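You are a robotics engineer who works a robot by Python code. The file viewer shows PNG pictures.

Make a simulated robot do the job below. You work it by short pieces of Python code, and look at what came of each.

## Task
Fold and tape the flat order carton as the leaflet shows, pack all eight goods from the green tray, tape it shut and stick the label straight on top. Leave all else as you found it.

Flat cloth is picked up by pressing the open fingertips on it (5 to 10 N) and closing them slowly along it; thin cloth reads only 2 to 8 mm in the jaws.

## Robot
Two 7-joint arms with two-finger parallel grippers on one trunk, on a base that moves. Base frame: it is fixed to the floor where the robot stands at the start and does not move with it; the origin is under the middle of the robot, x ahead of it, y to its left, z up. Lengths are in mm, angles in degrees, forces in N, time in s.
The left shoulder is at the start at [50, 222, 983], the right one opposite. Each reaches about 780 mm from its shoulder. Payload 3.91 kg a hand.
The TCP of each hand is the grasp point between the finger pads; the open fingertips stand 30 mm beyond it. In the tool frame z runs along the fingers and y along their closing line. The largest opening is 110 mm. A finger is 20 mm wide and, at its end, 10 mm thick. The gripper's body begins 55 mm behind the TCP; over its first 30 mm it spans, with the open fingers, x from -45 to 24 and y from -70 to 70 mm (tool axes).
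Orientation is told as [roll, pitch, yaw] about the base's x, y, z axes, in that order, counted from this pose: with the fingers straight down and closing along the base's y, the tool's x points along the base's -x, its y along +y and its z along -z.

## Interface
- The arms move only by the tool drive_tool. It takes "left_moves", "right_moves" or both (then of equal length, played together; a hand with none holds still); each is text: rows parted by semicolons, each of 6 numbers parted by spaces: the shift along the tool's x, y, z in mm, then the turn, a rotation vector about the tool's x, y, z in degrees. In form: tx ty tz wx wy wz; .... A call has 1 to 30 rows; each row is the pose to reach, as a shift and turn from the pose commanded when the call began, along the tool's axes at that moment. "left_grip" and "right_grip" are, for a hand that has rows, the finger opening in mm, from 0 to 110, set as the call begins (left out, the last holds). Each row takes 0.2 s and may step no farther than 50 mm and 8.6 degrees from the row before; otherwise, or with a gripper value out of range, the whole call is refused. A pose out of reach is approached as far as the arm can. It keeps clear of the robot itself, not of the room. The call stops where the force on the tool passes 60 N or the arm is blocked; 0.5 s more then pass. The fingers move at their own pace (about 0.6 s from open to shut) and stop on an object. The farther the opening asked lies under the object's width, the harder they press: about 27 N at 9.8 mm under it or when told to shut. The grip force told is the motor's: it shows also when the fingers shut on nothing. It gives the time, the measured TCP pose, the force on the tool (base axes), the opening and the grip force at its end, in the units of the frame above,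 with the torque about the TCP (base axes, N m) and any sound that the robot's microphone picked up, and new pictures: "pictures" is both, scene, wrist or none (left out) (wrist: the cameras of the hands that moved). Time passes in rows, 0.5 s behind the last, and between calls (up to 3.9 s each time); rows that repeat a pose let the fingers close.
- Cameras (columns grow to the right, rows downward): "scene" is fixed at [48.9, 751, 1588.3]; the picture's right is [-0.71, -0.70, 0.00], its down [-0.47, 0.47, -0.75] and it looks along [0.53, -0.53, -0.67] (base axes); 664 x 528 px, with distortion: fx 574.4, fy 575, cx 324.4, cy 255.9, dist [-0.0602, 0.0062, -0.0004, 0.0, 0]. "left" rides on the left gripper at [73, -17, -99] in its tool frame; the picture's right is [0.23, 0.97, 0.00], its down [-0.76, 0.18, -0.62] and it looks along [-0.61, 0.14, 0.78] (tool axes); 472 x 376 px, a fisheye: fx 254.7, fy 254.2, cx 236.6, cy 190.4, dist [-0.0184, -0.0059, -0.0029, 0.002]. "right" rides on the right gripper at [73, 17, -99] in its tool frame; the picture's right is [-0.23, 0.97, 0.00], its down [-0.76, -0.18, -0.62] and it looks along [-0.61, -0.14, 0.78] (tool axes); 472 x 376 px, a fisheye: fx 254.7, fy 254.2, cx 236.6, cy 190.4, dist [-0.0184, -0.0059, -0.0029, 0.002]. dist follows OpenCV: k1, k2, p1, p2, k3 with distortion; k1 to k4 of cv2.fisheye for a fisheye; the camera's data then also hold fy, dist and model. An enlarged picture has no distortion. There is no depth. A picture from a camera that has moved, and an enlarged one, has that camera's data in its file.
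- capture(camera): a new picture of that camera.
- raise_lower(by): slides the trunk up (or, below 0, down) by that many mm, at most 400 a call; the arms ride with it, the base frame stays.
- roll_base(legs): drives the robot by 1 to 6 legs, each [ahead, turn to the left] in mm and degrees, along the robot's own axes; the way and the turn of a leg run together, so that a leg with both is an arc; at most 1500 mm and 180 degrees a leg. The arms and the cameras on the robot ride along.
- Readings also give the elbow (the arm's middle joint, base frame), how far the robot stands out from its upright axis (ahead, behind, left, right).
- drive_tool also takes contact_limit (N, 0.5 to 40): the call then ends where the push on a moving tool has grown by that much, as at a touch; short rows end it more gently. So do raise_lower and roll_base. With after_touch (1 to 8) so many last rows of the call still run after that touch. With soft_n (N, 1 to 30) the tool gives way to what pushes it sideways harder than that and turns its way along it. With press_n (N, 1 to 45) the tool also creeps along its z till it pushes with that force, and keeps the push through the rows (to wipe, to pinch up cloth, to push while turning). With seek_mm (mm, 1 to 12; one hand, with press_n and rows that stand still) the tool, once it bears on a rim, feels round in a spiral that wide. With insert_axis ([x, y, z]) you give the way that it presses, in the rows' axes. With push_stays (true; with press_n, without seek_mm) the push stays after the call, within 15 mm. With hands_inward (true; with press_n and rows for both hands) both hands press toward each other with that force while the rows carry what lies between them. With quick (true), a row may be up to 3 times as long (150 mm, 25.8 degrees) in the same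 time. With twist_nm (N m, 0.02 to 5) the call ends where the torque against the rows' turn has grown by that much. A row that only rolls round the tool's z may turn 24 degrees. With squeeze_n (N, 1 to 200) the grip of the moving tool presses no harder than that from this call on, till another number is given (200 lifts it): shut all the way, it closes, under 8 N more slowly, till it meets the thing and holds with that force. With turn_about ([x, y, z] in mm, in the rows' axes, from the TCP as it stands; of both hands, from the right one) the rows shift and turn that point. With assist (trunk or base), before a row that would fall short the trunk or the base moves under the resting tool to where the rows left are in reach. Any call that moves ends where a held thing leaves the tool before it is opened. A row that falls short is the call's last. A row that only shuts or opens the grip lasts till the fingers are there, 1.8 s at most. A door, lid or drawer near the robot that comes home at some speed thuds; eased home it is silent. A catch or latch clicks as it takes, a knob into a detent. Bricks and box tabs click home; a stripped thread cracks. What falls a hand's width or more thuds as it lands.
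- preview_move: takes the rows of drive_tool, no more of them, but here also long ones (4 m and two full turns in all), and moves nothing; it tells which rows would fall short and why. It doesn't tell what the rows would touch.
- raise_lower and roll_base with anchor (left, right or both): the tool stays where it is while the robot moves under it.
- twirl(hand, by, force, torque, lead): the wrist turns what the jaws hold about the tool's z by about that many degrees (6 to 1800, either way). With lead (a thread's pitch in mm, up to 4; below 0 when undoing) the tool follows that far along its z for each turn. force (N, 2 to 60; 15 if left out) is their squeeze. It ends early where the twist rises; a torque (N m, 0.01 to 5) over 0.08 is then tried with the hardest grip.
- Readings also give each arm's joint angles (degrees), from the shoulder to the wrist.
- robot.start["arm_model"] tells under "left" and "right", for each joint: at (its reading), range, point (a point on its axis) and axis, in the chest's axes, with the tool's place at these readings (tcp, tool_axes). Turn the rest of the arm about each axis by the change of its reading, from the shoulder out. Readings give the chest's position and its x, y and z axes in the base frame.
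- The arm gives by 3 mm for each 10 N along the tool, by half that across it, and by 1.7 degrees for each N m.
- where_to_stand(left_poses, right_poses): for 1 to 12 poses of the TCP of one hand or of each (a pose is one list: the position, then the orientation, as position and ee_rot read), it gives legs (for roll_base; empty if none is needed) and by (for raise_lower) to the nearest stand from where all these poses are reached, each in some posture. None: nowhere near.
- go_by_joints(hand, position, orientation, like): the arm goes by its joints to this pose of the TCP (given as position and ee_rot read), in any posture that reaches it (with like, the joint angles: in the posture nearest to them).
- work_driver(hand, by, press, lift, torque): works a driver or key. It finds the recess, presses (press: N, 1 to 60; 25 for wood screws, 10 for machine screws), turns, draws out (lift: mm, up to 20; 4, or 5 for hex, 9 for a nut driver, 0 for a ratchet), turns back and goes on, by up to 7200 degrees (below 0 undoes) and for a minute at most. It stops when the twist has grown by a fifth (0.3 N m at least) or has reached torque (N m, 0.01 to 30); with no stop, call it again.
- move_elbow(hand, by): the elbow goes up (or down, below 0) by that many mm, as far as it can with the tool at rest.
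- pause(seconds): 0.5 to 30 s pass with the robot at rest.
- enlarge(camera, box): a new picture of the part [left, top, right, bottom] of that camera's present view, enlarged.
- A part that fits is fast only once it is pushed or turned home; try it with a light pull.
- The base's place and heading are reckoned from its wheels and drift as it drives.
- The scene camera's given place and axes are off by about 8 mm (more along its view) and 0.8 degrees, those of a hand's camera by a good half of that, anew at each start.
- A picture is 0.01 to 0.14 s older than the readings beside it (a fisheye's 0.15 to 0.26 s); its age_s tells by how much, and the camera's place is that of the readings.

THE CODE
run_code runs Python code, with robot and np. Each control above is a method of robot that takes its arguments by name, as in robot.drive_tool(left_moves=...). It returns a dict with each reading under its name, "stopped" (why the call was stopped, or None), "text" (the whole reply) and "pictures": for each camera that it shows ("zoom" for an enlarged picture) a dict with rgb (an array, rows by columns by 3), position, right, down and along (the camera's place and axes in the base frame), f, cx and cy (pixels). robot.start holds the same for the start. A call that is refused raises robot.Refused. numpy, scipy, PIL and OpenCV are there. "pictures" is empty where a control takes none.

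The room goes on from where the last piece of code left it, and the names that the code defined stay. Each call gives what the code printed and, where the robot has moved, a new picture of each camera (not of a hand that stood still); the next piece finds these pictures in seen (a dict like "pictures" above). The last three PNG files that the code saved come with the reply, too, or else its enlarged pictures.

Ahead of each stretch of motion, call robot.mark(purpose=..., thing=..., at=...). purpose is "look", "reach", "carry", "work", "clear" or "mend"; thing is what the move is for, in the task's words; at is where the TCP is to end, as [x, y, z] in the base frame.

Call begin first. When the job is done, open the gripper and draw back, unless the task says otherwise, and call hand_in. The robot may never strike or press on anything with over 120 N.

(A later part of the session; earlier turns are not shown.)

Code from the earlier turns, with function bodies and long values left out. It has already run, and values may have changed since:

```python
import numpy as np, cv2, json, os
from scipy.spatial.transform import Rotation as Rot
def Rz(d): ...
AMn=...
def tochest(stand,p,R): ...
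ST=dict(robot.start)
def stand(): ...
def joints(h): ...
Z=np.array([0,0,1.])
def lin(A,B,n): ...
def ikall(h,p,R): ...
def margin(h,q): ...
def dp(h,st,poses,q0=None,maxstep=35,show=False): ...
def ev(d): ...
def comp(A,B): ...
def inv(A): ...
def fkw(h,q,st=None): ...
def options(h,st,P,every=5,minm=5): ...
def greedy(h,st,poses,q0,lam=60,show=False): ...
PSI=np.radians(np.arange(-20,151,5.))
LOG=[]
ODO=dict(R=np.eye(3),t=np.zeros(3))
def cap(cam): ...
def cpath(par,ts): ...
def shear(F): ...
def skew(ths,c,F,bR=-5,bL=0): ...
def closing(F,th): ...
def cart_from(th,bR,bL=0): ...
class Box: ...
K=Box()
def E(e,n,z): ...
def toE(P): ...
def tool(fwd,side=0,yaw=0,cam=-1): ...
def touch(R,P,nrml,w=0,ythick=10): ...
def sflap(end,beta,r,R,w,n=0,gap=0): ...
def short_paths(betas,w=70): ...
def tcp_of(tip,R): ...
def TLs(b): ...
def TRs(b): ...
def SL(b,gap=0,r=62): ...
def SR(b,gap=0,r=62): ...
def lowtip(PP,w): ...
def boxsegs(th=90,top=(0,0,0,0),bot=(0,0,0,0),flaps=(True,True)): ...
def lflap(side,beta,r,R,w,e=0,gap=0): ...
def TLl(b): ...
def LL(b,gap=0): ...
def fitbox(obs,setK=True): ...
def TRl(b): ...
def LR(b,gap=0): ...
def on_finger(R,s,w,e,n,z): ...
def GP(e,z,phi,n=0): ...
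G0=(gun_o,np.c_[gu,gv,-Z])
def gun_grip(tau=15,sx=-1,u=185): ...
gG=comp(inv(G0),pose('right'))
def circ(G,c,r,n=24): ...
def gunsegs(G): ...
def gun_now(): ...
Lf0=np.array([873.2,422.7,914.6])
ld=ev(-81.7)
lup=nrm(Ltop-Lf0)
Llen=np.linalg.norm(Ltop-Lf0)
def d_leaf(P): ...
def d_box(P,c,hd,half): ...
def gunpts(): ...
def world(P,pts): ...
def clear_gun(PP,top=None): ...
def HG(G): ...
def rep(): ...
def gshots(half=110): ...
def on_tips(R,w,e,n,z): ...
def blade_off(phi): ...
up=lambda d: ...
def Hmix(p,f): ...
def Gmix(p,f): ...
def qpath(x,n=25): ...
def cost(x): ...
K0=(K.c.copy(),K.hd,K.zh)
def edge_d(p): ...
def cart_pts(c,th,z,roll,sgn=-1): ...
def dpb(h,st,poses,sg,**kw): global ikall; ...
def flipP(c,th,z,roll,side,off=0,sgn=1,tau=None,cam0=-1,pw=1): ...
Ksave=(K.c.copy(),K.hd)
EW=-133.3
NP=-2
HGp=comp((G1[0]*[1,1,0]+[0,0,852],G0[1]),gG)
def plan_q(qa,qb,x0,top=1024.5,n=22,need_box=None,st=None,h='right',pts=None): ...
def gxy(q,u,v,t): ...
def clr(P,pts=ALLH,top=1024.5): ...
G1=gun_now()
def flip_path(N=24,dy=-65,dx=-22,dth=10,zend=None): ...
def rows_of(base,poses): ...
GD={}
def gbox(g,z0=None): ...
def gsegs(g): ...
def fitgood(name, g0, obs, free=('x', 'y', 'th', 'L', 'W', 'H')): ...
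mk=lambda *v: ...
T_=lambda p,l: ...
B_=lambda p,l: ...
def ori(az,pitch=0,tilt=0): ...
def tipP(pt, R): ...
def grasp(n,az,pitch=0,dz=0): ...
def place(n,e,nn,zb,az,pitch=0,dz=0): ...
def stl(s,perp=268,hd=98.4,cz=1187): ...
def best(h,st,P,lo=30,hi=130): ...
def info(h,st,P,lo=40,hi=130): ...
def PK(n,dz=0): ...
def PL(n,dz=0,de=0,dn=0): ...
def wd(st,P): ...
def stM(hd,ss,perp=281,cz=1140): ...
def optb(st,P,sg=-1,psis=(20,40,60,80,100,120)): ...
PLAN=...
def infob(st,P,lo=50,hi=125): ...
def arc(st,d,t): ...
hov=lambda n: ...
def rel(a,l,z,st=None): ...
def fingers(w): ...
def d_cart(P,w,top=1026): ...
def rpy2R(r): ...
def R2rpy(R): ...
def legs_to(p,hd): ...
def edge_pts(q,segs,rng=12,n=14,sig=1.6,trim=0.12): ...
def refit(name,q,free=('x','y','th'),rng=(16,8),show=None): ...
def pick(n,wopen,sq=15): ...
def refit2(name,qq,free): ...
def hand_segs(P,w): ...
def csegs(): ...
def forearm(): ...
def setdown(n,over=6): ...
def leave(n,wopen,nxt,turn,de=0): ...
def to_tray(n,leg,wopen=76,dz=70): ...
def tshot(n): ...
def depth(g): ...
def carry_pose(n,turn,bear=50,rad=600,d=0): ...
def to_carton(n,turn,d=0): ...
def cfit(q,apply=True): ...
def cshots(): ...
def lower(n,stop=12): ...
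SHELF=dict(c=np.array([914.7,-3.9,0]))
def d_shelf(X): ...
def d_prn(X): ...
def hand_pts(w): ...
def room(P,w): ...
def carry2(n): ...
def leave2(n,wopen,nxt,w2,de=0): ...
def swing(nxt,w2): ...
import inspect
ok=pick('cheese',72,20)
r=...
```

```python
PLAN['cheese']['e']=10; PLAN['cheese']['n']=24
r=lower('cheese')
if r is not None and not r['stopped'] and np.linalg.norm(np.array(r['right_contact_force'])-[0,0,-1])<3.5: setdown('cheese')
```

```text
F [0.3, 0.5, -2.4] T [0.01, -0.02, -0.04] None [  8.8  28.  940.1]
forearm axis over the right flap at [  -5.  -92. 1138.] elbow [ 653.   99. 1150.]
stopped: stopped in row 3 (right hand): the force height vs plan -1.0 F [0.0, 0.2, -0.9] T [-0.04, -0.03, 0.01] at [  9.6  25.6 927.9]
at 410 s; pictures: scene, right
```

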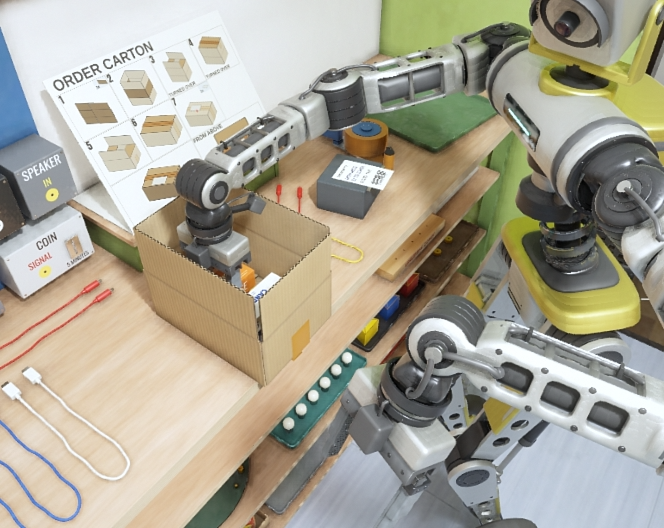

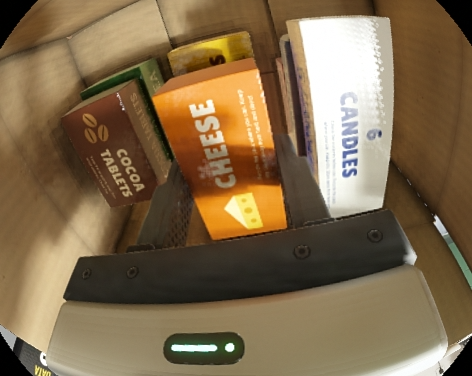

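```python
np.set_printoptions(suppress=True,linewidth=200)
for i,r in enumerate(LOG):
    t=r.get('clock')
    if t is None or t>235 or t<55: continue
    f=lambda v:np.round(v).astype(int).tolist()
    print(i,t,f(r['robot x, y, heading']),round(r['chest position'][2]),'L',f(r['left_position']),f(r['left_ee_rot']),f(r['left_contact_force']),round(r['left_width']),f(r['left_joint angles']),'R',f(r['right_position']),f(r['right_ee_rot']),f(r['right_contact_force']),round(r['right_width']),f(r['right_joint angles']),'S' if r['stopped'] else '')
```

```text
0, -75, -95] [0, 0, -3] 22 [50, 36, -24, 66, 140, -55, -83] 
43 119.0 [236, 79, 35] 1182 L [596, 361, 1051] [0, 48, -175] [0, 1, 13] 60 [84, 36, -84, 123, 45, -70, -116] R [858, 371, 1154] [-169, -74, -96] [-1, 1, -4] 22 [60, 19, -29, 50, 134, -50, -88] 
44 120.5 [236, 79, 35] 1182 L [598, 360, 1055] [0, 48, -175] [0, 0, 6] 60 [84, 36, -84, 124, 45, -70, -116] R [847, 369, 1156] [-164, -74, -102] [1, 0, -4] 22 [58, 21, -30, 57, 133, -47, -87] S
45 122.8 [236, 79, 35] 1182 L [595, 360, 1053] [0, 48, -175] [0, 0, 10] 60 [84, 36, -84, 124, 45, -70, -116] R [842, 369, 1186] [-166, -74, -100] [3, 0, -5] 22 [60, 22, -30, 60, 131, -45, -81] 
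46 126.5 [236, 79, 35] 1182 L [595, 360, 1050] [0, 48, -175] [0, 0, 11] 60 [84, 36, -84, 124, 45, -70, -116] R [642, 353, 1207] [-116, -58, -146] [0, 1, 3] 22 [54, 37, -48, 110, 110, -15, -68] 
47 131.2 [236, 79, 35] 1183 L [621, 442, 1053] [0, -35, -85] [-3, -1, 16] 60 [84, 21, -72, 56, 112, -97, -81] R [640, 352, 1207] [-116, -58, -146] [0, 0, 3] 22 [54, 37, -48, 110, 110, -15, -69] 
48 135.6 [236, 79, 35] 1181 L [622, 442, 1053] [0, -35, -85] [-3, -1, 16] 59 [85, 21, -72, 56, 112, -97, -81] R [404, 333, 1094] [-100, -33, -157] [-2, 0, -4] 22 [90, 22, -119, 135, 130, 52, -112] 
49 137.5 [236, 79, 35] 1180 L [623, 442, 1054] [0, -35, -85] [3, 1, 14] 60 [84, 21, -72, 56, 112, -96, -81] R [479, 338, 1146] [-121, -61, -141] [-15, -2, 15] 22 [86, 35, -106, 132, 127, 40, -78] 
50 139.2 [236, 79, 35] 1182 L [623, 442, 1054] [0, -36, -85] [-2, 0, 15] 60 [84, 21, -72, 57, 112, -96, -81] R [483, 332, 1159] [-122, -66, -139] [0, 0, -4] 22 [89, 38, -104, 135, 134, 39, -77] 
51 140.6 [236, 79, 35] 1182 L [623, 442, 1054] [0, -36, -85] [-3, 0, 15] 60 [84, 21, -72, 57, 112, -96, -81] R [534, 293, 1204] [148, -77, -45] [0, -1, -4] 22 [86, 54, -90, 137, 139, 19, -46] 
52 145.4 [236, 79, 35] 1180 L [648, 464, 1072] [-1, -35, -84] [1, 0, -1] 60 [90, 12, -74, 37, 112, -102, -90] R [930, -182, 894] [0, -15, 8] [-1, -1, -5] 22 [55, 82, -70, 70, 86, -60, 17] 
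53 147.9 [236, 79, 35] 1183 L [648, 464, 1071] [-1, -35, -84] [0, 1, -1] 60 [90, 12, -74, 37, 112, -102, -90] R [930, -185, 864] [0, -14, 8] [0, -1, -2] 22 [55, 79, -74, 66, 87, -57, 16] S
54 150.3 [236, 79, 35] 1183 L [648, 464, 1072] [-1, -35, -84] [0, 0, -1] 60 [90, 12, -74, 37, 112, -102, -90] R [907, -188, 941] [0, -14, 8] [0, -1, 0] 50 [59, 88, -69, 80, 86, -66, 20] 
55 153.6 [236, 79, 35] 1182 L [648, 464, 1072] [-1, -35, -84] [0, -1, 0] 60 [90, 12, -74, 37, 112, -102, -90] R [685, 208, 987] [0, -58, 96] [0, 0, 1] 90 [58, 69, -72, 119, 95, -29, -25] 
56 157.9 [234, 81, 10] 1184 L [648, 467, 1071] [-1, -35, -85] [1, 0, -1] 60 [80, 61, -67, 79, 117, -95, -73] R [685, 209, 987] [0, -58, 96] [0, 0, 0] 90 [64, 30, -74, 95, 99, -43, -38] 
57 161.4 [234, 81, 10] 1185 L [646, 441, 1054] [0, -35, -85] [0, 1, 8] 60 [77, 62, -67, 85, 116, -90, -71] R [910, -188, 934] [0, -15, 8] [-1, 0, 1] 56 [79, 42, -83, 51, 81, -70, 12] 
58 162.7 [234, 81, 10] 1185 L [646, 441, 1054] [0, -35, -85] [0, 0, 8] 60 [77, 62, -67, 85, 116, -90, -71] R [930, -185, 862] [0, -15, 8] [0, 0, -1] 46 [73, 30, -80, 28, 82, -62, 0] 
59 163.8 [234, 81, 10] 1185 L [646, 441, 1054] [0, -35, -85] [0, 0, 8] 60 [77, 62, -67, 84, 116, -90, -71] R [930, -185, 862] [0, -15, 8] [-2, 0, 0] 22 [73, 29, -80, 28, 82, -63, 0] 
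60 169.6 [234, 81, 10] 1182 L [646, 441, 1054] [0, -35, -85] [-1, 0, 12] 60 [78, 62, -67, 84, 116, -90, -70] R [515, 337, 1189] [-103, -39, -155] [1, 0, -4] 22 [61, 8, -66, 107, 100, -17, -82] 
61 172.6 [234, 81, 10] 1184 L [646, 441, 1054] [0, -35, -85] [1, 0, 11] 60 [77, 62, -67, 84, 116, -90, -71] R [427, 328, 1156] [-102, -36, -155] [-2, 0, 8] 24 [48, 5, -70, 120, 55, -20, -52] 
62 174.9 [234, 81, 10] 1184 L [646, 441, 1054] [0, -35, -85] [1, 1, 10] 60 [77, 62, -67, 84, 116, -90, -70] R [428, 328, 1152] [-103, -40, -154] [-4, 0, -4] 22 [47, 5, -70, 120, 55, -20, -50] 
63 176.2 [234, 81, 10] 1184 L [646, 441, 1054] [0, -35, -85] [0, 0, 11] 60 [77, 62, -67, 84, 116, -90, -70] R [428, 329, 1118] [-103, -40, -154] [-6, 0, -3] 22 [47, 8, -76, 118, 58, -13, -54] 
64 177.6 [234, 81, 10] 1184 L [646, 441, 1054] [0, -35, -85] [1, 0, 10] 60 [77, 62, -67, 84, 116, -90, -70] R [462, 333, 1138] [-111, -53, -148] [-4, 0, -4] 22 [47, 8, -71, 115, 65, -13, -46] 
65 179.1 [234, 81, 10] 1183 L [646, 441, 1054] [0, -35, -85] [0, 0, 12] 60 [77, 62, -67, 84, 116, -90, -71] R [460, 237, 1177] [-114, -57, -146] [-1, 0, -4] 22 [40, 20, -57, 135, 65, -24, -37] 
66 184.0 [234, 81, 10] 1186 L [666, 512, 988] [0, -58, -84] [1, 0, -1] 60 [66, 53, -63, 48, 131, -98, -100] R [932, -185, 870] [0, -16, 7] [-1, 0, -4] 22 [66, 28, -52, 31, 58, -69, 0] 
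67 185.4 [234, 81, 10] 1186 L [666, 512, 988] [0, -58, -84] [0, 0, -1] 60 [66, 53, -63, 48, 131, -98, -100] R [933, -184, 862] [0, -15, 8] [-1, 0, -2] 22 [68, 26, -52, 25, 58, -68, -3] S
68 187.2 [234, 81, 10] 1186 L [666, 512, 988] [0, -58, -84] [0, 0, 0] 60 [66, 53, -63, 48, 131, -98, -100] R [915, -186, 923] [0, -15, 8] [1, 0, 0] 50 [66, 36, -51, 48, 58, -79, 7] 
69 191.9 [234, 81, 10] 1187 L [666, 495, 971] [0, -58, -84] [0, 1, 0] 90 [63, 53, -62, 51, 131, -95, -100] R [688, 236, 971] [0, -58, 96] [0, 0, 0] 90 [47, 17, -51, 89, 80, -60, -40] 
70 193.4 [234, 81, 10] 1187 L [668, 490, 972] [0, -58, -84] [0, 11, -1] 90 [62, 54, -62, 53, 131, -93, -98] R [693, 244, 970] [0, -58, 96] [-1, -12, 0] 91 [48, 15, -51, 86, 81, -60, -41] 
71 199.9 [234, 81, 10] 1187 L [622, 483, 919] [0, 58, 98] [-2, 12, 0] 90 [41, 58, -44, 65, 125, -88, 82] R [659, 238, 916] [0, 58, -82] [2, -11, -1] 90 [42, 17, -55, 88, 81, -55, 135] 
72 201.2 [234, 81, 10] 1188 L [621, 484, 908] [0, 58, 98] [-2, 12, 5] 90 [41, 57, -45, 63, 125, -88, 80] R [659, 238, 906] [0, 59, -82] [1, -9, 6] 90 [40, 17, -54, 87, 82, -54, 132] 
73 205.8 [234, 81, 10] 1190 L [560, 539, 1015] [0, -25, 35] [0, 0, 0] 90 [47, 86, -45, 124, 67, -81, 63] R [572, -402, 1094] [0, 0, 41] [1, 1, 1] 80 [73, 112, -61, 108, 99, -101, -32] 
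74 214.1 [309, -257, 58] 1190 L [190, 292, 1016] [0, -25, 83] [0, 0, 0] 90 [47, 86, -45, 124, 67, -81, 63] R [893, -336, 1095] [0, 0, 89] [-1, 1, 1] 80 [73, 112, -61, 108, 100, -101, -32] 
75 215.8 [309, -257, 58] 1190 L [191, 292, 1016] [0, -25, 83] [0, 0, 1] 90 [47, 86, -45, 124, 67, -81, 63] R [1016, -469, 946] [0, 0, 89] [0, 0, 0] 76 [69, 105, -89, 66, 103, -74, -71] 
76 217.2 [310, -257, 58] 1190 L [191, 292, 1016] [0, -25, 83] [0, 1, 1] 90 [47, 86, -45, 124, 67, -81, 63] R [1014, -470, 872] [0, 0, 89] [0, 0, 0] 70 [66, 99, -102, 62, 112, -60, -75] 
77 218.5 [309, -257, 58] 1190 L [191, 292, 1016] [0, -25, 83] [0, 0, 0] 90 [47, 86, -45, 124, 67, -81, 63] R [1014, -470, 872] [0, 0, 89] [0, 0, 0] 54 [66, 99, -102, 62, 112, -60, -75] 
78 221.4 [309, -257, 58] 1192 L [191, 292, 1016] [0, -25, 83] [0, 0, 2] 90 [46, 86, -46, 124, 66, -80, 63] R [904, -344, 1098] [0, 0, 39] [0, 0, -1] 54 [73, 111, -61, 104, 100, -101, 14] 
79 224.4 [309, -254, 116] 1192 L [-221, -72, 1017] [-1, -25, 141] [-1, 0, 0] 90 [46, 86, -45, 124, 66, -80, 63] R [695, 204, 1098] [0, 0, 98] [1, 0, -1] 54 [73, 111, -60, 104, 100, -102, 13] 
80 226.0 [309, -254, 116] 1192 L [-221, -72, 1017] [0, -25, 141] [0, 0, 0] 90 [46, 86, -45, 124, 66, -80, 63] R [644, 389, 1096] [0, 0, 98] [0, -1, 0] 54 [80, 67, -50, 56, 68, -113, 2] 
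81 227.8 [309, -254, 116] 1191 L [-221, -72, 1017] [0, -25, 141] [0, -1, 0] 90 [46, 86, -45, 124, 66, -80, 63] R [648, 388, 889] [0, 0, 98] [0, -1, -1] 54 [53, 67, -55, 54, 78, -82, 2] 
82 229.3 [309, -254, 116] 1191 L [-221, -72, 1017] [0, -25, 141] [1, 0, 1] 90 [46, 86, -45, 124, 66, -80, 63] R [650, 390, 876] [0, 0, 98] [-1, 0, -1] 54 [52, 66, -55, 52, 78, -81, 0] S
83 230.2 [309, -254, 116] 1191 L [-221, -72, 1017] [0, -25, 141] [0, 0, 0] 90 [46, 86, -45, 124, 66, -80, 63] R [646, 388, 872] [0, 0, 98] [-1, 1, -2] 54 [52, 65, -55, 52, 78, -80, 1] 
84 234.0 [309, -254, 116] 1192 L [-221, -72, 1017] [0, -25, 141] [0, 0, 1] 90 [46, 86, -45, 124, 66, -80, 63] R [721, 165, 1084] [0, 0, 74] [0, 0, 1] 64 [67, 123, -64, 109, 104, -92, 31]
at 410 s; pictures: none, as the robot has not moved
```

```python
for i,r in enumerate(LOG[:44]):
    t=r.get('clock')
    if t is None or i<14: continue
    f=lambda v:' '.join(str(x) for x in np.round(v).astype(int))
    print(i,t,f(r['robot x, y, heading']),round(r['chest position'][2]),'L',f(r['left_position']),'/',f(r['left_ee_rot']),'/',f(r['left_contact_force']),'w',round(r['left_width']),'q',f(r['left_joint angles']),'R',f(r['right_position']),'/',f(r['right_ee_rot']),'/',f(r['right_contact_force']),'w',round(r['right_width']),'q',f(r['right_joint angles']),'S' if r['stopped'] else '')
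print(AMn['right']['rng'].T, AMn['left']['rng'].T)
print('gG',gG,'HGp',HGp,'G1',G1,'G0',G0)
```

```text
14 32.4 35 9 22 1181 L 478 343 831 / 88 0 -68 / 0 -1 0 w 20 q 11 21 -43 85 -76 -39 14 R 531 190 875 / -69 -8 131 / 0 1 1 w 3 q 34 24 -66 97 -17 -44 -16 
15 32.9 35 9 22 1181 L 478 344 832 / 88 0 -68 / 2 -1 0 w 3 q 11 21 -43 85 -76 -39 14 R 531 190 875 / -69 -8 131 / -2 1 1 w 3 q 34 24 -66 97 -17 -44 -16 
16 35.5 35 9 22 1181 L 452 334 902 / 79 11 -71 / -1 0 0 w 3 q 12 29 -44 109 -42 -50 -29 R 519 183 974 / -68 -20 129 / 2 2 -2 w 3 q 39 27 -60 113 -1 -56 -17 
17 38.8 35 9 22 1184 L 402 369 1114 / 18 15 -125 / 2 -1 2 w 3 q 68 43 -41 111 70 -108 -97 R 482 195 1162 / -3 -36 56 / -1 1 -3 w 3 q 74 8 -44 102 50 -109 34 
18 42.0 35 9 22 1182 L 400 412 1119 / 0 -2 -173 / 1 -5 2 w 3 q 102 44 -83 85 98 -107 -152 R 447 203 1139 / 18 -18 0 / -2 5 -3 w 3 q 92 12 -68 98 73 -99 99 
19 43.4 35 9 22 1185 L 374 402 1120 / 0 -2 -173 / 4 -4 1 w 3 q 104 48 -85 93 101 -106 -148 R 474 211 1138 / 17 -18 1 / -4 5 -2 w 3 q 92 11 -69 91 72 -98 94 
20 44.9 35 9 22 1185 L 400 411 1122 / 0 -2 -173 / 1 -4 1 w 3 q 103 43 -86 85 99 -106 -152 R 448 204 1137 / 17 -18 1 / -2 5 -3 w 3 q 92 12 -68 97 73 -100 99 
21 47.2 35 9 22 1185 L 333 365 1120 / -1 -1 -171 / 13 0 0 w 5 q 104 52 -84 106 104 -105 -136 R 511 260 1140 / 11 -18 4 / -12 -1 -2 w 4 q 96 0 -71 67 71 -96 80 
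22 48.9 35 9 22 1183 L 365 400 1120 / 0 -2 -173 / 3 -4 1 w 3 q 104 49 -86 95 102 -106 -147 R 478 224 1140 / 12 -18 2 / -4 4 -3 w 3 q 95 7 -70 84 73 -100 90 
23 50.4 35 9 22 1181 L 401 412 1120 / 0 -2 -173 / 1 -3 0 w 3 q 104 43 -86 85 99 -106 -152 R 446 212 1140 / 12 -18 2 / 0 3 -1 w 3 q 97 8 -73 91 77 -100 98 
24 52.4 232 81 19 1182 L 618 464 1120 / 0 -2 -176 / 1 -4 0 w 3 q 104 43 -86 85 99 -106 -152 R 653 264 1139 / 12 -18 -1 / -1 5 -2 w 3 q 97 8 -73 91 77 -100 98 
25 54.2 232 81 19 1181 L 593 459 1100 / 0 -2 -176 / -1 -2 2 w 3 q 101 48 -86 94 99 -104 -148 R 637 265 1120 / 7 -19 1 / 0 1 -1 w 3 q 99 7 -78 92 79 -100 100 
26 57.5 236 79 35 1182 L 594 459 1100 / 0 -2 -176 / 0 -1 4 w 3 q 100 22 -85 74 97 -102 -158 R 637 266 1120 / 7 -19 1 / 0 2 -1 w 3 q 98 26 -76 108 81 -106 111 
27 61.9 236 79 35 1182 L 490 357 1156 / 0 28 -176 / 0 0 -1 w 70 q 105 42 -73 128 91 -88 -122 R 832 372 1166 / 16 -8 2 / 0 0 1 w 70 q 105 -2 -78 13 87 -90 49 
28 64.7 236 79 35 1181 L 568 362 1089 / 0 34 -176 / -4 0 2 w 70 q 96 36 -83 121 71 -77 -124 R 759 372 1103 / 8 -16 2 / 3 1 3 w 70 q 98 11 -82 60 78 -91 80 
29 69.4 236 79 35 1183 L 586 370 1018 / 0 31 -176 / 2 1 3 w 70 q 88 33 -89 116 63 -72 -124 R 746 378 1016 / 0 -15 4 / -1 0 3 w 70 q 91 5 -88 55 75 -90 80 
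30 70.6 236 79 35 1185 L 588 367 1046 / 0 37 -176 / 1 1 2 w 70 q 89 35 -87 119 61 -71 -123 R 740 379 1048 / 0 -15 4 / 0 0 1 w 70 q 94 5 -88 56 77 -92 81 
31 75.2 236 79 35 1183 L 597 506 1118 / 0 -22 -86 / 1 1 0 w 50 q 96 24 -77 54 109 -105 -84 R 660 230 1108 / 0 -45 94 / 0 0 0 w 80 q 82 60 -68 122 92 -60 3 
32 77.6 236 79 35 1182 L 599 474 1119 / 0 -20 -85 / 0 3 1 w 50 q 96 25 -78 63 109 -102 -76 R 656 256 1107 / 0 -46 95 / 0 -3 -1 w 80 q 82 55 -69 119 90 -59 4 S
33 80.1 236 79 35 1182 L 641 493 1133 / 0 -25 -85 / 0 0 0 w 60 q 99 10 -77 30 108 -108 -92 R 679 337 1111 / 0 0 95 / 0 1 0 w 110 q 101 13 -83 68 96 -102 -3 
34 88.1 236 79 35 1184 L 648 419 1059 / 0 -46 -86 / 1 -1 8 w 60 q 83 15 -70 47 119 -96 -85 R 677 337 1042 / 0 0 95 / 0 4 2 w 110 q 94 14 -86 73 92 -95 -1 
35 90.6 236 79 35 1184 L 648 420 1052 / 0 -45 -85 / 0 -1 8 w 60 q 82 15 -70 46 118 -96 -86 R 710 221 1126 / 0 -40 94 / 0 0 0 w 80 q 84 57 -65 109 99 -70 -8 
36 96.5 236 79 35 1181 L 648 419 1052 / 0 -46 -85 / 1 0 10 w 60 q 83 15 -71 46 119 -96 -86 R 702 313 1055 / 0 -52 95 / 0 -1 5 w 80 q 73 47 -70 104 87 -48 -8 
37 101.8 236 79 35 1185 L 611 361 1056 / 0 12 -175 / -4 0 10 w 60 q 91 19 -82 93 84 -90 -137 R 736 314 1047 / -1 -62 95 / 0 0 6 w 6 q 66 48 -66 98 96 -38 -24 
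38 107.4 236 79 35 1182 L 596 361 1052 / 0 48 -175 / 0 0 12 w 60 q 84 36 -85 123 45 -69 -116 R 914 -188 949 / -1 -15 9 / 0 -1 0 w 56 q 59 87 -67 78 85 -68 17 
39 108.8 236 79 35 1181 L 596 361 1052 / 0 48 -175 / 0 0 11 w 60 q 84 36 -84 123 45 -70 -116 R 929 -187 861 / 0 -15 8 / 0 0 0 w 44 q 59 79 -80 67 88 -55 15 
40 109.3 236 79 35 1181 L 596 361 1052 / 0 48 -175 / 0 0 14 w 60 q 84 36 -84 123 45 -70 -116 R 929 -184 862 / 0 -15 8 / 0 0 1 w 22 q 59 79 -80 67 88 -55 16 
41 110.8 236 79 35 1181 L 596 361 1052 / 0 48 -175 / -1 0 12 w 60 q 84 36 -84 123 45 -70 -116 R 930 -185 884 / 0 -15 8 / 1 0 -3 w 22 q 61 80 -78 68 88 -58 16 
42 116.8 236 79 35 1183 L 596 360 1052 / 0 48 -175 / -1 0 14 w 60 q 84 36 -85 123 45 -70 -116 R 874 245 1153 / -170 -75 -95 / 0 0 -3 w 22 q 50 36 -24 66 140 -55 -83 
43 119.0 236 79 35 1182 L 596 361 1051 / 0 48 -175 / 0 1 13 w 60 q 84 36 -84 123 45 -70 -116 R 858 371 1154 / -169 -74 -96 / -1 1 -4 w 22 q 60 19 -29 50 134 -50 -88 
[[ -66.  -23. -147.    2. -164. -115. -172.]
 [ 170.  147.  147.  144.  164.  115.  172.]] [[ -66.  -23. -147.    2. -164. -115. -172.]
 [ 170.  147.  147.  144.  164.  115.  172.]]
gG (array([176.4 ,  32.47,  -9.8 ]), array([[-0.97,  0.  ,  0.26],
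       [-0.  , -1.  ,  0.  ],
       [ 0.26,  0.  ,  0.97]])) HGp (array([ 930.12, -184.3 ,  861.8 ]), array([[-0.96, -0.14,  0.26],
       [-0.13,  0.99,  0.03],
       [-0.26, -0.  , -0.97]])) G1 (array([ 753.49, -176.15,  852.76]), array([[ 0.99,  0.14, -0.  ],
       [ 0.14, -0.99,  0.  ],
       [-0.  , -0.  , -1.  ]])) G0 (array([ 750.1, -176.8,  852. ]), array([[ 0.99,  0.14, -0.  ],
       [ 0.14, -0.99, -0.  ],
       [ 0.  ,  0.  , -1.  ]]))
at 410 s; pictures: none, as the robot has not moved
```

```python
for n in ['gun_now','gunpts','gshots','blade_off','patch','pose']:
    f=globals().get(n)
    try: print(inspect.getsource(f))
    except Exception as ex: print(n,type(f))
print(Ksave if 'Ksave' in globals() else None, EW, NP, K0, ODO)
Kb=np.array([659,389,0.]); hb=5.0
for i in list(range(42,52))+list(range(60,66)):
    r=LOG[i]; P=(np.array(r['right_position']),rpy2R(r['right_ee_rot'])); G=comp(P,inv(gG)); d=G[0]-Kb; u=G[1][:,0]
    F=np.array(r['right_contact_force'])+[0,0,3.9]
    print(i,'roller',np.round([d@ev(hb),d@ev(hb+90),d[2]],1),'phi',round(np.degrees(np.arctan2(u[2],-u@ev(hb))),1),'F',np.round([F@ev(hb),F@ev(hb+90),F[2]],1),'T',r['right_torque'],{k:v for k,v in r.items() if 'sound' in k or 'heard' in k},(r['stopped'] or '')[:60])
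print(Lf0,ld,lup,Llen,SHELF)
print(ST['trunk travel'] if 'trunk travel' in ST else [k for k in ST])
```

```text
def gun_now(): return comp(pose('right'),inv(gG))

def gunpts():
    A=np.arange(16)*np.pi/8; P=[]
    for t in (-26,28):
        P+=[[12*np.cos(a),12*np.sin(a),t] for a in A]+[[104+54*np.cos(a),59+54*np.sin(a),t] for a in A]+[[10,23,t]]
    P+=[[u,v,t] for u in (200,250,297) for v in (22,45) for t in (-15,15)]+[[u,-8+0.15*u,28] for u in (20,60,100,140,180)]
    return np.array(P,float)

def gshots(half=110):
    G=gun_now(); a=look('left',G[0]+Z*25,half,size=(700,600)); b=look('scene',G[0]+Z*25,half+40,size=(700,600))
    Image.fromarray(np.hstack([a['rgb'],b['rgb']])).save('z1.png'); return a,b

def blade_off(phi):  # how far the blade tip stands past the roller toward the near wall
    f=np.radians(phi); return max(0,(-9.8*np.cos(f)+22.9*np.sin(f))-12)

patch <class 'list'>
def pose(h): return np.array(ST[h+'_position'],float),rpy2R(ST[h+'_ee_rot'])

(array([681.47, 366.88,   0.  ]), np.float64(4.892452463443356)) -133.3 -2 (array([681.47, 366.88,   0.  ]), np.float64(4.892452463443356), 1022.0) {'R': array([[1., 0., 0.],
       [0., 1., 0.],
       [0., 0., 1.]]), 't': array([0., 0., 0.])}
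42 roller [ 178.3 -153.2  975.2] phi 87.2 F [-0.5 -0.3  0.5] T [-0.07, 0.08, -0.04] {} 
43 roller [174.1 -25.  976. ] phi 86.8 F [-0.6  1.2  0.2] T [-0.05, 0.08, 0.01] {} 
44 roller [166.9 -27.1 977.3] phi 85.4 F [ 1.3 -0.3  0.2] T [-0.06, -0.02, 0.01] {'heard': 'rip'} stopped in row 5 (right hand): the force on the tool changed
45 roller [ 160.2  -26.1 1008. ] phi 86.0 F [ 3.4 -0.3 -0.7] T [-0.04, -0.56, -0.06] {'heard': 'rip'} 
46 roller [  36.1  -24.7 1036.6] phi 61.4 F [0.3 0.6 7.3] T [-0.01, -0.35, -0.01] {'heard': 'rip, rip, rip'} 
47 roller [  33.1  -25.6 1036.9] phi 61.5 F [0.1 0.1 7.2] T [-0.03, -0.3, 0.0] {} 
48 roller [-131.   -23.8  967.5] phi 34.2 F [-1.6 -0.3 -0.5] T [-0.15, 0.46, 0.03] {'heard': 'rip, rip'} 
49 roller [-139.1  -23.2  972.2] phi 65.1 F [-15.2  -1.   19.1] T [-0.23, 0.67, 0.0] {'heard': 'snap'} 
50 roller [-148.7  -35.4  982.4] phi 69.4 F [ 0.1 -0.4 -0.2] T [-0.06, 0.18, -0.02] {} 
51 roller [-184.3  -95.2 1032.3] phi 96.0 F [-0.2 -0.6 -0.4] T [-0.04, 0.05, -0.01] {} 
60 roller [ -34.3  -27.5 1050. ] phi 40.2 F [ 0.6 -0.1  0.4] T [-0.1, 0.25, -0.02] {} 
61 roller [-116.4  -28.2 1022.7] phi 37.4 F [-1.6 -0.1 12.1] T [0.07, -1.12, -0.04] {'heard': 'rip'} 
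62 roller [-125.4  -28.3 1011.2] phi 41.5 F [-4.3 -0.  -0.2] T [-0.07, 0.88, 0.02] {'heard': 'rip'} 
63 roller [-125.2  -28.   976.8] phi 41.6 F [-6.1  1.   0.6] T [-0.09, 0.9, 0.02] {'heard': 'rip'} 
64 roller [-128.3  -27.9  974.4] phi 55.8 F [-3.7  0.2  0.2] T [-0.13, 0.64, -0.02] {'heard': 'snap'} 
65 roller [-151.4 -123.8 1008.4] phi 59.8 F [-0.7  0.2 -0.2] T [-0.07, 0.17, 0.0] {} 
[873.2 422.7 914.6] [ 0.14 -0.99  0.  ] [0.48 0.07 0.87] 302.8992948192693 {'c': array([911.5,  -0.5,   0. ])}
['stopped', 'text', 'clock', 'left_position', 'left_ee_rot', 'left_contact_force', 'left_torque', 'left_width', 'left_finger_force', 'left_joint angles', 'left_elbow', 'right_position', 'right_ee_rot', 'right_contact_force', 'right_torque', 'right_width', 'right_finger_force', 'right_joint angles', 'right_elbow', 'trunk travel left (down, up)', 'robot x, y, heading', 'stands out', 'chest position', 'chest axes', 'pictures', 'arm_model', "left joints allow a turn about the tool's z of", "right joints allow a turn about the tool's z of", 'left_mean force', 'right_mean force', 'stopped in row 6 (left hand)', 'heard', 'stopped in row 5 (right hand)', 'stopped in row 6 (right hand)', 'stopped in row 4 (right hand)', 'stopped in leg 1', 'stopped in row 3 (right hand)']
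at 410 s; pictures: none, as the robot has not moved
```

```python
ZC=936.
def tape_path():
    W=[(145.5,-48,85),(145.5,-20,85),(145.5,0,83),(142,8.5,79),(133.5,12,75),(100,12,67),(65,12,63),(30,12,60),(0,12,56),(-30,12,52),(-60,12,48),(-90,12,45),(-133.5,12,42),(-145.5,0,42),(-145.5,-25,42),(-145.5,-50,42),(-147,-51,49),(-148,-52,56)]
    return [HG(GP(e,ZC+z,f,NP)) for e,z,f in W]
TP=tape_path()
RVv=ori(K.hd+270)
def RF(b,r=None,n=-35):  # far finger on the far flap, open 110
    r=r or np.interp(b,[0,45,90],[68,72,77]); bb=np.radians(b)
    c=E(132,n,K.zh)+(Z*np.cos(bb)-ev(K.hd)*np.sin(bb))*r+(ev(K.hd)*np.cos(bb)+Z*np.sin(bb))*1.5
    return c-55*ev(K.hd)+30*Z,RVv
foldR=[RF(b) for b in (0,25,50,70,92)]
longR=[LR(b) for b in (0,30,60,90)]
nearL=[sflap(-1,b,55,tool(35,0,0,-1),70) for b in (0,30,60,92)]
longL=[LL(b) for b in (0,30,60,90)]
strad=[on_tips(tool(a,0,0,+1),60,-62,0,ZC) for a in (15,30,47)]
holdL=[on_tips(tool(0,-35,90,+1),60,-20,62,ZC)]
def stK(eb,nb,hr,cz): p=E(-eb,-nb,0); return (p[0],p[1],K.hd+hr,cz)
def evalS(st):
    return [dp('right',st,TP)[0],dp('right',st,foldR)[0],dp('right',st,longR)[0],dp('right',st,[HGp])[0],dp('left',st,nearL)[0],dp('left',st,longL)[0],dp('left',st,strad)[0],dp('left',st,holdL)[0]]
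print('trunk',ST['trunk travel left (down, up)'], stand())
x,y,h,_=stand()
for cz in (1187,1140,1093,1050): print('present',cz,evalS((x,y,h,cz)))
for hr in (15,22,30):
  for cz in (1187,1140,1093,1050): print('F',hr,cz,evalS(stK(468.5,248.8,hr,cz)))
```

```text
trunk [-433.0, 50.0] (291.0, -48.8, 51.7, 1190.7)
present 1187 [21, 32, 26, 45, 17, -999, 28, -999]
present 1140 [17, 29, 26, 41, 17, -999, 27, -999]
present 1093 [15, 25, 29, 38, 19, -999, 26, -999]
present 1050 [14, 22, 32, 37, 22, -999, 27, -999]
F 15 1187 [-999, -999, 45, 44, -2, 33, 11, 42]
F 15 1140 [-999, -999, 46, 49, -1, 30, 9, 38]
F 15 1093 [-999, -999, 46, 48, 1, 26, 8, 35]
F 15 1050 [-999, -999, 46, 44, 5, 22, 9, 32]
F 22 1187 [15, 14, 44, 54, 4, 33, 17, 39]
F 22 1140 [14, 10, 45, 53, 5, 28, 15, 36]
F 22 1093 [12, -999, 47, 47, 7, 24, 14, 33]
F 22 1050 [11, -999, 50, 43, 10, 19, 15, 29]
F 30 1187 [13, 31, 36, 60, 11, 29, 24, 33]
F 30 1140 [9, 29, 37, 55, 11, 24, 22, 31]
F 30 1093 [6, 24, 39, 48, 13, 19, 21, 28]
F 30 1050 [5, 19, 42, 41, 16, 10, 22, 24]
at 410 s; pictures: none, as the robot has not moved
```

```python
x,y,h=ST['robot x, y, heading']; print(ST['chest position'],x,y,h)
for hd in (46,42,38,34,30):
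    for cz in (1187,1120): print('turn',hd,cz,evalS((x,y,hd,cz)))
for eb,nb in ((410,300),(420,270),(440,280),(410,240),(440,220)):
    for hr in (20,27,34): print(eb,nb,hr,evalS(stK(eb,nb,hr,1187)))
```

```text
[291.0, -48.8, 1190.7] 294.7 -50.2 51.7
turn 46 1187 [25, 25, 31, 47, 12, 16, 23, -999]
turn 46 1120 [21, 22, 32, 42, 12, -999, 21, 15]
turn 42 1187 [28, 16, 35, 49, 8, 22, 20, 25]
turn 42 1120 [23, 12, 36, 44, 9, 14, 17, 22]
turn 38 1187 [29, -999, 39, 52, 5, 25, 17, 29]
turn 38 1120 [26, -999, 40, 46, 6, 19, 13, 25]
turn 34 1187 [25, -999, 42, 55, 2, 27, 13, 31]
turn 34 1120 [24, -999, 43, 47, 3, 20, 10, 28]
turn 30 1187 [13, -999, 37, 54, -1, 28, 10, 33]
turn 30 1120 [20, -999, 38, 48, 0, 21, 7, 29]
410 300 20 [25, -1, 41, 56, -999, 31, 6, 39]
410 300 27 [21, 19, 34, 58, -1, 31, 12, 37]
410 300 34 [16, 31, 27, 55, 5, 28, 17, 33]
420 270 20 [20, 12, 38, 57, -999, 33, 6, 41]
420 270 27 [15, 26, 31, 59, -1, 33, 12, 39]
420 270 34 [11, 33, 25, 55, 5, 31, 18, 36]
440 280 20 [20, -999, 44, 57, -2, 33, 11, 38]
440 280 27 [19, 22, 37, 58, 4, 30, 17, 35]
440 280 34 [14, 33, 30, 60, 10, 27, 23, 31]
410 240 20 [14, 22, 32, 58, -999, 36, 4, 43]
410 240 27 [9, 32, 25, 62, -4, 35, 9, 42]
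410 240 34 [5, 35, 19, 52, 2, 34, 15, 39]
440 220 20 [12, 24, 36, 58, -4, 36, 9, 44]
440 220 27 [8, 34, 29, 60, 2, 36, 15, 41]
440 220 34 [3, 34, 23, 50, 8, 33, 21, 35]
at 410 s; pictures: none, as the robot has not moved
```

```python
stF=(x-3.7,y+1.4,43,1188)
m,Qt=dp('right',stF,TP,show=True)
print(); dp('right',stF,foldR,q0=joints('right'),show=True)
print(); dp('right',stF,longR,show=True)
print(); m,Qn=dp('left',stF,nearL,q0=joints('left'),show=True)
print(); m,Ql=dp('left',stF,longL,show=True)
print(); m,Qs=dp('left',stF,strad,show=True)
print(); m,Qh=dp('left',stF,holdL,show=True)
options('right',stF,HGp)
```

```text
r 0 [ 72.  24. -90.  55.  41.  39.  34.] margin 47 psi 90 elbow [ 743.  -70. 1099.]
r 1 [ 74.  26. -90.  59.  42.  36.  35.] margin 49 psi 90 elbow [ 750.  -76. 1113.]
r 2 [ 76.  27. -90.  62.  42.  33.  33.] margin 50 psi 90 elbow [ 754.  -82. 1123.]
r 3 [ 77.  29. -90.  67.  44.  31.  27.] margin 52 psi 90 elbow [ 757.  -89. 1127.]
r 4 [ 74.  30. -84.  72.  39.  27.  24.] margin 53 psi 85 elbow [ 757.  -97. 1114.]
r 5 [ 64.  30. -72.  85.  28.  16.  18.] margin 53 psi 75 elbow [ 747. -110. 1077.]
r 6 [ 58.  29. -67.  94.  26.   9.  10.] margin 50 psi 70 elbow [ 736. -113. 1051.]
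r 7 [ 52.  27. -63. 100.  33.   2.  -6.] margin 44 psi 65 elbow [ 721. -112. 1026.]
r 8 [ 46.  23. -61. 106.  21.  -4.  -4.] margin 38 psi 60 elbow [ 702. -109. 1001.]
r 9 [ 41.  19. -59. 110.  19. -10. -12.] margin 34 psi 55 elbow [ 678. -104.  978.]
r 10 [ 39.  17. -63. 113.   2. -14.  -2.] margin 31 psi 55 elbow [666. -97. 970.]
r 11 [ 38.  14. -67. 115.  -9. -19.   3.] margin 29 psi 55 elbow [654. -88. 963.]
r 12 [ 37.   9. -73. 117. -19. -25.   6.] margin 27 psi 55 elbow [634. -73. 955.]
r 13 [ 36.   9. -76. 116. -25. -25.  10.] margin 28 psi 55 elbow [628. -74. 951.]
r 14 [ 34.  10. -77. 113. -34. -22.  18.] margin 31 psi 55 elbow [625. -83. 946.]
r 15 [ 33.  11. -79. 110. -45. -19.  28.] margin 34 psi 55 elbow [622. -92. 941.]
r 16 [ 33.  11. -77. 111. -46. -19.  36.] margin 33 psi 55 elbow [628. -94. 943.]
r 17 [ 30.  11. -71. 111. -39. -16.  34.] margin 33 psi 50 elbow [ 618. -103.  935.]

r 0 [ 93.  -4. -87.  36.  90. -94. -16.] margin 19 psi 95 elbow [ 666.   54. 1203.]
r 1 [ 94.  -1. -91.  47.  94. -92.  -7.] margin 22 psi 100 elbow [ 678.   45. 1208.]
r 2 [ 92.  -0. -91.  54.  93. -90.  -1.] margin 23 psi 100 elbow [ 683.   41. 1199.]
r 3 [ 88.   0. -88.  58.  87. -91.   2.] margin 23 psi 95 elbow [ 684.   40. 1177.]
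r 4 [ 85.   0. -89.  59.  85. -88.   3.] margin 23 psi 95 elbow [ 682.   40. 1163.]

r 0 [ 91.  42. -92. 110.  80. -49.  16.] margin 34 psi 95 elbow [ 776. -154. 1192.]
r 1 [ 87.  37. -93. 104.  75. -44.  17.] margin 40 psi 95 elbow [ 772. -125. 1174.]
r 2 [ 83.  33. -94. 100.  68. -37.  19.] margin 44 psi 95 elbow [ 768. -109. 1154.]
r 3 [ 78.  33. -95.  98.  61. -29.  22.] margin 46 psi 95 elbow [ 764. -108. 1134.]

l 0 [ 65.  62. -68. 134.  61. -70.  38.] margin 10 psi 80 elbow [ 111.  433. 1129.]
l 1 [ 68.  55. -70. 128.  60. -70.  38.] margin 16 psi 80 elbow [ 143.  437. 1124.]
l 2 [ 66.  51. -72. 123.  57. -68.  37.] margin 21 psi 80 elbow [ 163.  436. 1112.]
l 3 [ 64.  49. -74. 120.  53. -66.  37.] margin 24 psi 80 elbow [ 169.  433. 1101.]

l 0 [ 101.   15. -122.   31.  -37.   94.   68.] margin 21 psi 120 elbow [ 347.  389. 1232.]
l 1 [  98.   16. -122.   35.  -28.   93.   68.] margin 22 psi 120 elbow [ 343.  393. 1218.]
l 2 [  93.   16. -121.   35.  -23.   92.   66.] margin 23 psi 120 elbow [ 346.  393. 1195.]
l 3 [  89.   14. -121.   33.  -22.   91.   64.] margin 24 psi 120 elbow [ 351.  389. 1174.]

l 0 [  87.   37.  -93.  102. -102.   73.   33.] margin 42 psi 95 elbow [ 249.  437. 1173.]
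l 1 [  68.   44.  -74.  114. -121.   71.   34.] margin 30 psi 80 elbow [ 199.  434. 1106.]
l 2 [  52.   51.  -66.  123. -140.   57.   38.] margin 21 psi 75 elbow [ 146.  420. 1070.]

l 0 [  91.   13. -121.   29.  -30.   91.   64.] margin 24 psi 120 elbow [ 357.  385. 1181.]
 psi 105 [ -47.   96.   15.   95. -102.   47. -129.] margin 19 elbow [ 711. -365. 1200.]
 psi 130 [ -43.  114.   -7.   95.  -87.   28. -127.] margin 23 elbow [ 735. -310. 1264.]
 psi 105 [-47.  96.  15.  95.  78. -47.  51.] margin 19 elbow [ 711. -365. 1200.]
 psi 130 [-43. 114.  -7.  95.  93. -28.  53.] margin 23 elbow [ 735. -310. 1264.]
 psi 30 [  -1.   42.   22.   95. -144.   93. -159.] margin 13 elbow [ 632. -317.  973.]
 psi 55 [  -9.   60.   11.   95. -128.   81. -146.] margin 26 elbow [ 653. -368. 1040.]
 psi 80 [ -12.   78.   -3.   95. -115.   65. -136.] margin 36 elbow [ 682. -386. 1120.]
 psi -20 [  22.   13.   47.   95.   -4. -104.  -15.] margin 11 elbow [ 621. -153.  926.]
 psi 5 [  10.   26.   34.   95.   17. -102.    4.] margin 13 elbow [ 620. -240.  933.]
 psi 30 [ -1.  42.  22.  95.  36. -93.  21.] margin 22 elbow [ 632. -317.  973.]
 psi 55 [ -9.  60.  11.  95.  52. -81.  34.] margin 34 elbow [ 653. -368. 1040.]
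 psi 80 [-12.  78.  -3.  95.  65. -65.  44.] margin 49 elbow [ 682. -386. 1120.]
at 410 s; pictures: none, as the robot has not moved
```

```python
def fine(PP,k=3):
    out=[PP[0]]
    for a,b in zip(PP,PP[1:]): out+=lin(a,b,k)
    return out
TPf=fine(TP)
def show_greedy(h,st,PP,q0,every=3,lam=60):
    w,j,Q=greedy(h,st,PP,q0,lam)
    if Q is None: print('fail'); return
    print('worst',round(w),'jump',round(j))
    for i in list(range(0,len(Q),every)):
        P=fkw(h,Q[i],st)[2]; print('  ',i,np.round(Q[i]).astype(int),'elbow',np.round(P[3]).astype(int))
    return Q
for st in (stF,):
    q,el=ikall('right',*tochest(st,*TP[0])); m=margin('right',q); psi=np.round(np.degrees(np.tile(PSI,4)))
    for k in range(len(q)):
        if m[k]>8 and psi[k]%20==0: print(psi[k],np.round(q[k]),round(m[k]),np.round(Rz(st[2])@el[k]+[st[0],st[1],st[3]]))
Q=show_greedy('right',stF,TPf,[72,24,-90,55,41,39,34],6)
Q=show_greedy('right',stF,TPf,[50,20,-30,55,140,-45,-88],6)
```

```text
-20.0 [ 46. -12.  17.  55. -97.  62.  86.] 11 [605.  15. 998.]
0.0 [ 45.  -3.  -1.  55. -79.  53.  85.] 20 [632. -15. 990.]
20.0 [ 46.   6. -19.  55. -58.  44.  81.] 29 [662. -41. 996.]
40.0 [ 51.  14. -38.  55. -33.  38.  71.] 37 [ 692.  -61. 1015.]
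60.0 [ 58.  20. -58.  55.  -3.  35.  56.] 43 [ 718.  -72. 1044.]
80.0 [ 67.  23. -79.  55.  27.  37.  40.] 46 [ 737.  -73. 1080.]
100.0 [  76.   23. -101.   55.   54.   43.   29.] 46 [ 746.  -65. 1118.]
120.0 [  85.   20. -122.   55.   75.   51.   24.] 25 [ 745.  -47. 1155.]
-20.0 [ 46. -12.  17.  55.  83. -62. -94.] 11 [605.  15. 998.]
0.0 [ 45.  -3.  -1.  55. 101. -53. -95.] 20 [632. -15. 990.]
20.0 [ 46.   6. -19.  55. 122. -44. -99.] 29 [662. -41. 996.]
40.0 [  51.   14.  -38.   55.  147.  -38. -109.] 17 [ 692.  -61. 1015.]
80.0 [  67.   23.  -79.   55. -153.  -37. -140.] 11 [ 737.  -73. 1080.]
100.0 [  76.   23. -101.   55. -126.  -43. -151.] 21 [ 746.  -65. 1118.]
120.0 [  85.   20. -122.   55. -105.  -51. -156.] 16 [ 745.  -47. 1155.]
worst 27 jump 51
   0 [ 72  24 -90  55  41  39  34] elbow [ 743  -70 1099]
   6 [ 76  27 -90  62  42  33  33] elbow [ 754  -82 1123]
   12 [ 77  30 -90  72  47  29  20] elbow [ 760  -95 1128]
   18 [ 66  31 -78  94  60  14 -18] elbow [ 751 -112 1083]
   24 [ 39  19 -52 106  63 -10 -52] elbow [ 675 -107  974]
   30 [ 29  10 -52 113  36 -19 -45] elbow [ 616 -100  935]
   36 [ 26   5 -64 117   2 -23 -26] elbow [584 -89 923]
   42 [ 22   6 -67 113  -9 -17 -18] elbow [ 576 -104  916]
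   48 [ 21   8 -66 111 -15 -12  -5] elbow [ 579 -113  914]
worst 24 jump 6
   0 [  48   10  -29   55  134  -41 -103] elbow [ 678  -52 1004]
   6 [ 50  12 -28  62 125 -37 -93] elbow [ 685  -54 1011]
   12 [ 46  12 -28  72 117 -35 -91] elbow [678 -63 997]
   18 [ 35  10 -31  94  94 -29 -83] elbow [643 -84 957]
   24 [ 28   8 -37 106  71 -25 -72] elbow [610 -93 934]
   30 [ 23   5 -46 113  47 -24 -63] elbow [579 -98 918]
   36 [ 18   1 -58 117  17 -25 -47] elbow [545 -97 908]
   42 [ 15   2 -61 113  13 -18 -46] elbow [ 539 -114  903]
   48 [ 14   4 -59 111  18 -13 -44] elbow [ 542 -123  902]
at 410 s; pictures: none, as the robot has not moved
```

```python
def bypsi(h,st,PP,ps):
    for i,P in enumerate(PP):
        q,el=ikall(h,*tochest(st,*P)); m=margin(h,q); psi=np.round(np.degrees(np.tile(PSI,4)))
        s=''
        for k in range(len(q)):
            if psi[k]==ps and q[k,0]>0 and m[k]>-5: s+=' | '+' '.join('%4d'%v for v in np.round(q[k]))+' m%3d'%m[k]; e_=np.round(Rz(st[2])@el[k]+[st[0],st[1],st[3]])
        print(i,s,e_ if s else '')
for ps in (80,100): print('psi',ps); bypsi('right',stF,TP[::2]+[TP[-1]],ps)
for i in (42,43,45,46,48,49,60,61,63,64): print(i,LOG[i]['right_elbow'],np.round(LOG[i]['right_joint angles']))
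```

```text
psi 80
0  |   67   23  -79   55   27   37   40 m 46 |   67   23  -79   55 -153  -37 -140 m 11 [ 737.  -73. 1080.]
1  |   71   27  -79   62   27   30   41 m 49 |   71   27  -79   62 -153  -30 -139 m 10 [ 749.  -84. 1101.]
2  |   70   29  -78   72   30   25   30 m 52 |   70   29  -78   72 -150  -25 -150 m 13 [ 753.  -98. 1101.]
3  |   66   31  -78   94   60   14  -18 m 50 |   66   31  -78   94 -119  -14  162 m 10 [ 751. -112. 1083.]
4  |   63   28  -81  106  112   15  -82 m 38 |   63   28  -81  106  -68  -15   98 m 38 [ 741. -103. 1067.]
5  |   60   22  -85  113  134   23 -118 m 29 |   60   22  -85  113  -46  -23   62 m 30 [ 724.  -79. 1050.]
6  |   58   12  -91  117  141   36 -136 m 23 |   58   12  -91  117  -39  -36   44 m 27 [ 693.  -38. 1033.]
7  |   55   11  -95  113  131   37 -130 m 30 |   55   11  -95  113  -49  -37   50 m 30 [ 682.  -40. 1017.]
8  |   54   13  -96  111  123   36 -116 m 33 |   54   13  -96  111  -57  -36   64 m 33 [ 684.  -50. 1012.]
9  |   54   15  -94  111  122   36 -108 m 32 |   54   15  -94  111  -58  -36   72 m 32 [ 691.  -56. 1016.]
psi 100
0  |   76   23 -101   55   54   43   29 m 45 |   76   23 -101   55 -126  -43 -151 m 21 [ 746.  -65. 1118.]
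1  |   82   27 -101   62   56   37   27 m 46 |   82   27 -101   62 -124  -37 -153 m 19 [ 757.  -77. 1146.]
2  |   84   29 -101   72   61   34   13 m 45 |   84   29 -101   72 -119  -34 -167 m  4 [ 762.  -90. 1154.]
3  |   83   31 -101   94   85   28  -31 m 45 |   83   31 -101   94  -95  -28  149 m 22 [ 765. -100. 1150.]
4  |   81   28 -101  106  110   30  -67 m 38 |   81   28 -101  106  -70  -30  113 m 38 [ 759.  -85. 1140.]
5  |   78   21 -103  113  126   37  -96 m 30 |   78   21 -103  113  -54  -37   84 m 30 [ 743.  -54. 1125.]
6  |   75   10 -105  117  136   48 -117 m 27 |   75   10 -105  117  -44  -48   63 m 27 [ 710.   -6. 1108.]
7  |   71    7 -110  113  130   50 -114 m 30 |   71    7 -110  113  -50  -50   66 m 30 [ 697.   -1. 1087.]
8  |   70    9 -111  111  124   50 -103 m 32 |   70    9 -111  111  -56  -50   77 m 32 [ 701.  -10. 1079.]
9  |   71   11 -110  111  123   50  -94 m 32 |   71   11 -110  111  -57  -50   86 m 32 [ 708.  -17. 1084.]
42 [663.2, -100.0, 1037.1] [ 50.  36. -24.  66. 140. -55. -83.]
43 [665.2, -0.3, 1057.1] [ 60.  19. -29.  50. 134. -50. -88.]
45 [667.3, -13.0, 1053.8] [ 60.  22. -30.  60. 131. -45. -81.]
46 [670.0, -93.0, 1050.4] [ 54.  37. -48. 110. 110. -15. -68.]
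48 [690.3, 9.0, 1173.3] [  90.   22. -119.  135.  130.   52. -112.]
49 [700.0, -55.7, 1158.3] [  86.   35. -106.  132.  127.   40.  -78.]
60 [586.3, -104.3, 1040.9] [ 61.   8. -66. 107. 100. -17. -82.]
61 [549.5, -95.6, 990.4] [ 48.   5. -70. 120.  55. -20. -52.]
63 [546.5, -111.9, 983.8] [ 47.   8. -76. 118.  58. -13. -54.]
64 [546.0, -107.8, 986.6] [ 47.   8. -71. 115.  65. -13. -46.]
at 410 s; pictures: none, as the robot has not moved
```

```python
def LP(i,h='right'): return np.array(LOG[i][h+'_position']),rpy2R(LOG[i][h+'_ee_rot'])
def LS(i): c=LOG[i]['chest position']; return (c[0],c[1],LOG[i]['robot x, y, heading'][2],c[2])
def jac(h,q,st):
    p,R,_=fkw(h,q,st); J=np.zeros((6,7))
    for j in range(7):
        d=np.zeros(7); d[j]=0.1; p2,R2,_=fkw(h,q+d,st); J[:3,j]=(p2-p)/0.1; J[3:,j]=np.degrees(Rot.from_matrix(R2@R.T).as_rotvec())/0.1
    return J,p,R
def dls(h,st,PP,q0,W=np.ones(7),k=0.0,sub=3):
    q=np.array(q0,float); lo,hi=AMn[h]['rng'].T; out=[]
    for P in PP:
        for _ in range(sub):
            J,p,R=jac(h,q,st); e=np.r_[P[0]-p,np.degrees(Rot.from_matrix(P[1]@R.T).as_rotvec())]
            Jp=(J*W).T@np.linalg.inv((J*W)@J.T+1e-4*np.eye(6)); g=-k*((q-(lo+hi)/2)/((hi-lo)/2))**3
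            q=q+Jp@e+(np.eye(7)-Jp@J)@g
        out.append(q.copy())
    return np.array(out)
for a,b in ((42,43),(45,46),(47,48),(48,49),(60,61),(62,63),(63,64),(28,29),(33,34)):
    Q=dls('right',LS(a),lin(LP(a),LP(b),12),LOG[a]['right_joint angles'])
    print(a,b,np.round(Q[-1]),np.round(LOG[b]['right_joint angles']))
for q0 in ([76,23,-101,55,54,43,29],[81,22,-112,55,65,47,26],[85,20,-122,55,75,51,24]):
    Q=dls('right',stF,TPf,q0)
    for i in range(0,len(Q),9): print(i,np.round(Q[i]),np.round(fkw('right',Q[i],stF)[2][3]))
    print()
```

```text
42 43 [ 60.  19. -30.  50. 135. -51. -89.] [ 60.  19. -29.  50. 134. -50. -88.]
45 46 [ 54.  37. -47. 110. 109. -15. -68.] [ 54.  37. -48. 110. 110. -15. -68.]
47 48 [  81.   26. -111.  135.  131.   45. -121.] [  90.   22. -119.  135.  130.   52. -112.]
48 49 [  87.   35. -107.  133.  127.   41.  -78.] [  86.   35. -106.  132.  127.   40.  -78.]
60 61 [ 48.   5. -70. 120.  56. -21. -53.] [ 48.   5. -70. 120.  55. -20. -52.]
62 63 [ 47.   8. -76. 117.  58. -13. -54.] [ 47.   8. -76. 118.  58. -13. -54.]
63 64 [ 47.   7. -71. 115.  65. -13. -46.] [ 47.   8. -71. 115.  65. -13. -46.]
28 29 [ 91.   5. -88.  55.  75. -90.  81.] [ 91.   5. -88.  55.  75. -90.  80.]
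33 34 [ 94.  15. -87.  73.  92. -95.  -1.] [ 94.  14. -86.  73.  92. -95.  -1.]
0 [  77.   23. -101.   55.   54.   43.   29.] [ 747.  -65. 1119.]
9 [ 82.  28. -98.  67.  55.  34.  22.] [ 760.  -85. 1146.]
18 [ 66.  31. -79.  94.  61.  14. -19.] [ 751. -112. 1084.]
27 [ 34.  15. -52. 110.  45. -14. -44.] [ 649. -103.  954.]
36 [ 17.  -0. -57. 117.  20. -25. -51.] [537. -99. 906.]
45 [ 13.   3. -61. 110.  19. -13. -53.] [ 534. -125.  900.]

0 [  81.   22. -112.   55.   65.   47.   26.] [ 747.  -57. 1138.]
9 [  88.   27. -109.   67.   66.   39.   18.] [ 760.  -78. 1170.]
18 [ 78.  32. -95.  94.  81.  24. -29.] [ 763. -104. 1132.]
27 [ 74.  26. -96. 110. 120.  28. -87.] [ 750.  -79. 1111.]
36 [  77.    9. -106.  117.  136.   49. -116.] [ 710.   -3. 1114.]
45 [  68.    7. -111.  110.  124.   49. -111.] [ 693.   -5. 1071.]

0 [  85.   20. -122.   55.   75.   51.   24.] [ 745.  -47. 1154.]
9 [  93.   25. -120.   67.   77.   44.   15.] [ 757.  -68. 1193.]
18 [  90.   29. -111.   94.   92.   35.  -31.] [ 764.  -90. 1180.]
27 [  88.   23. -112.  110.  119.   40.  -76.] [ 752.  -57. 1171.]
36 [  87.    5. -115.  117.  137.   57. -105.] [ 703.   18. 1166.]
45 [  79.    2. -121.  110.  127.   59. -102.] [ 687.   26. 1121.]
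at 410 s; pictures: none, as the robot has not moved
```

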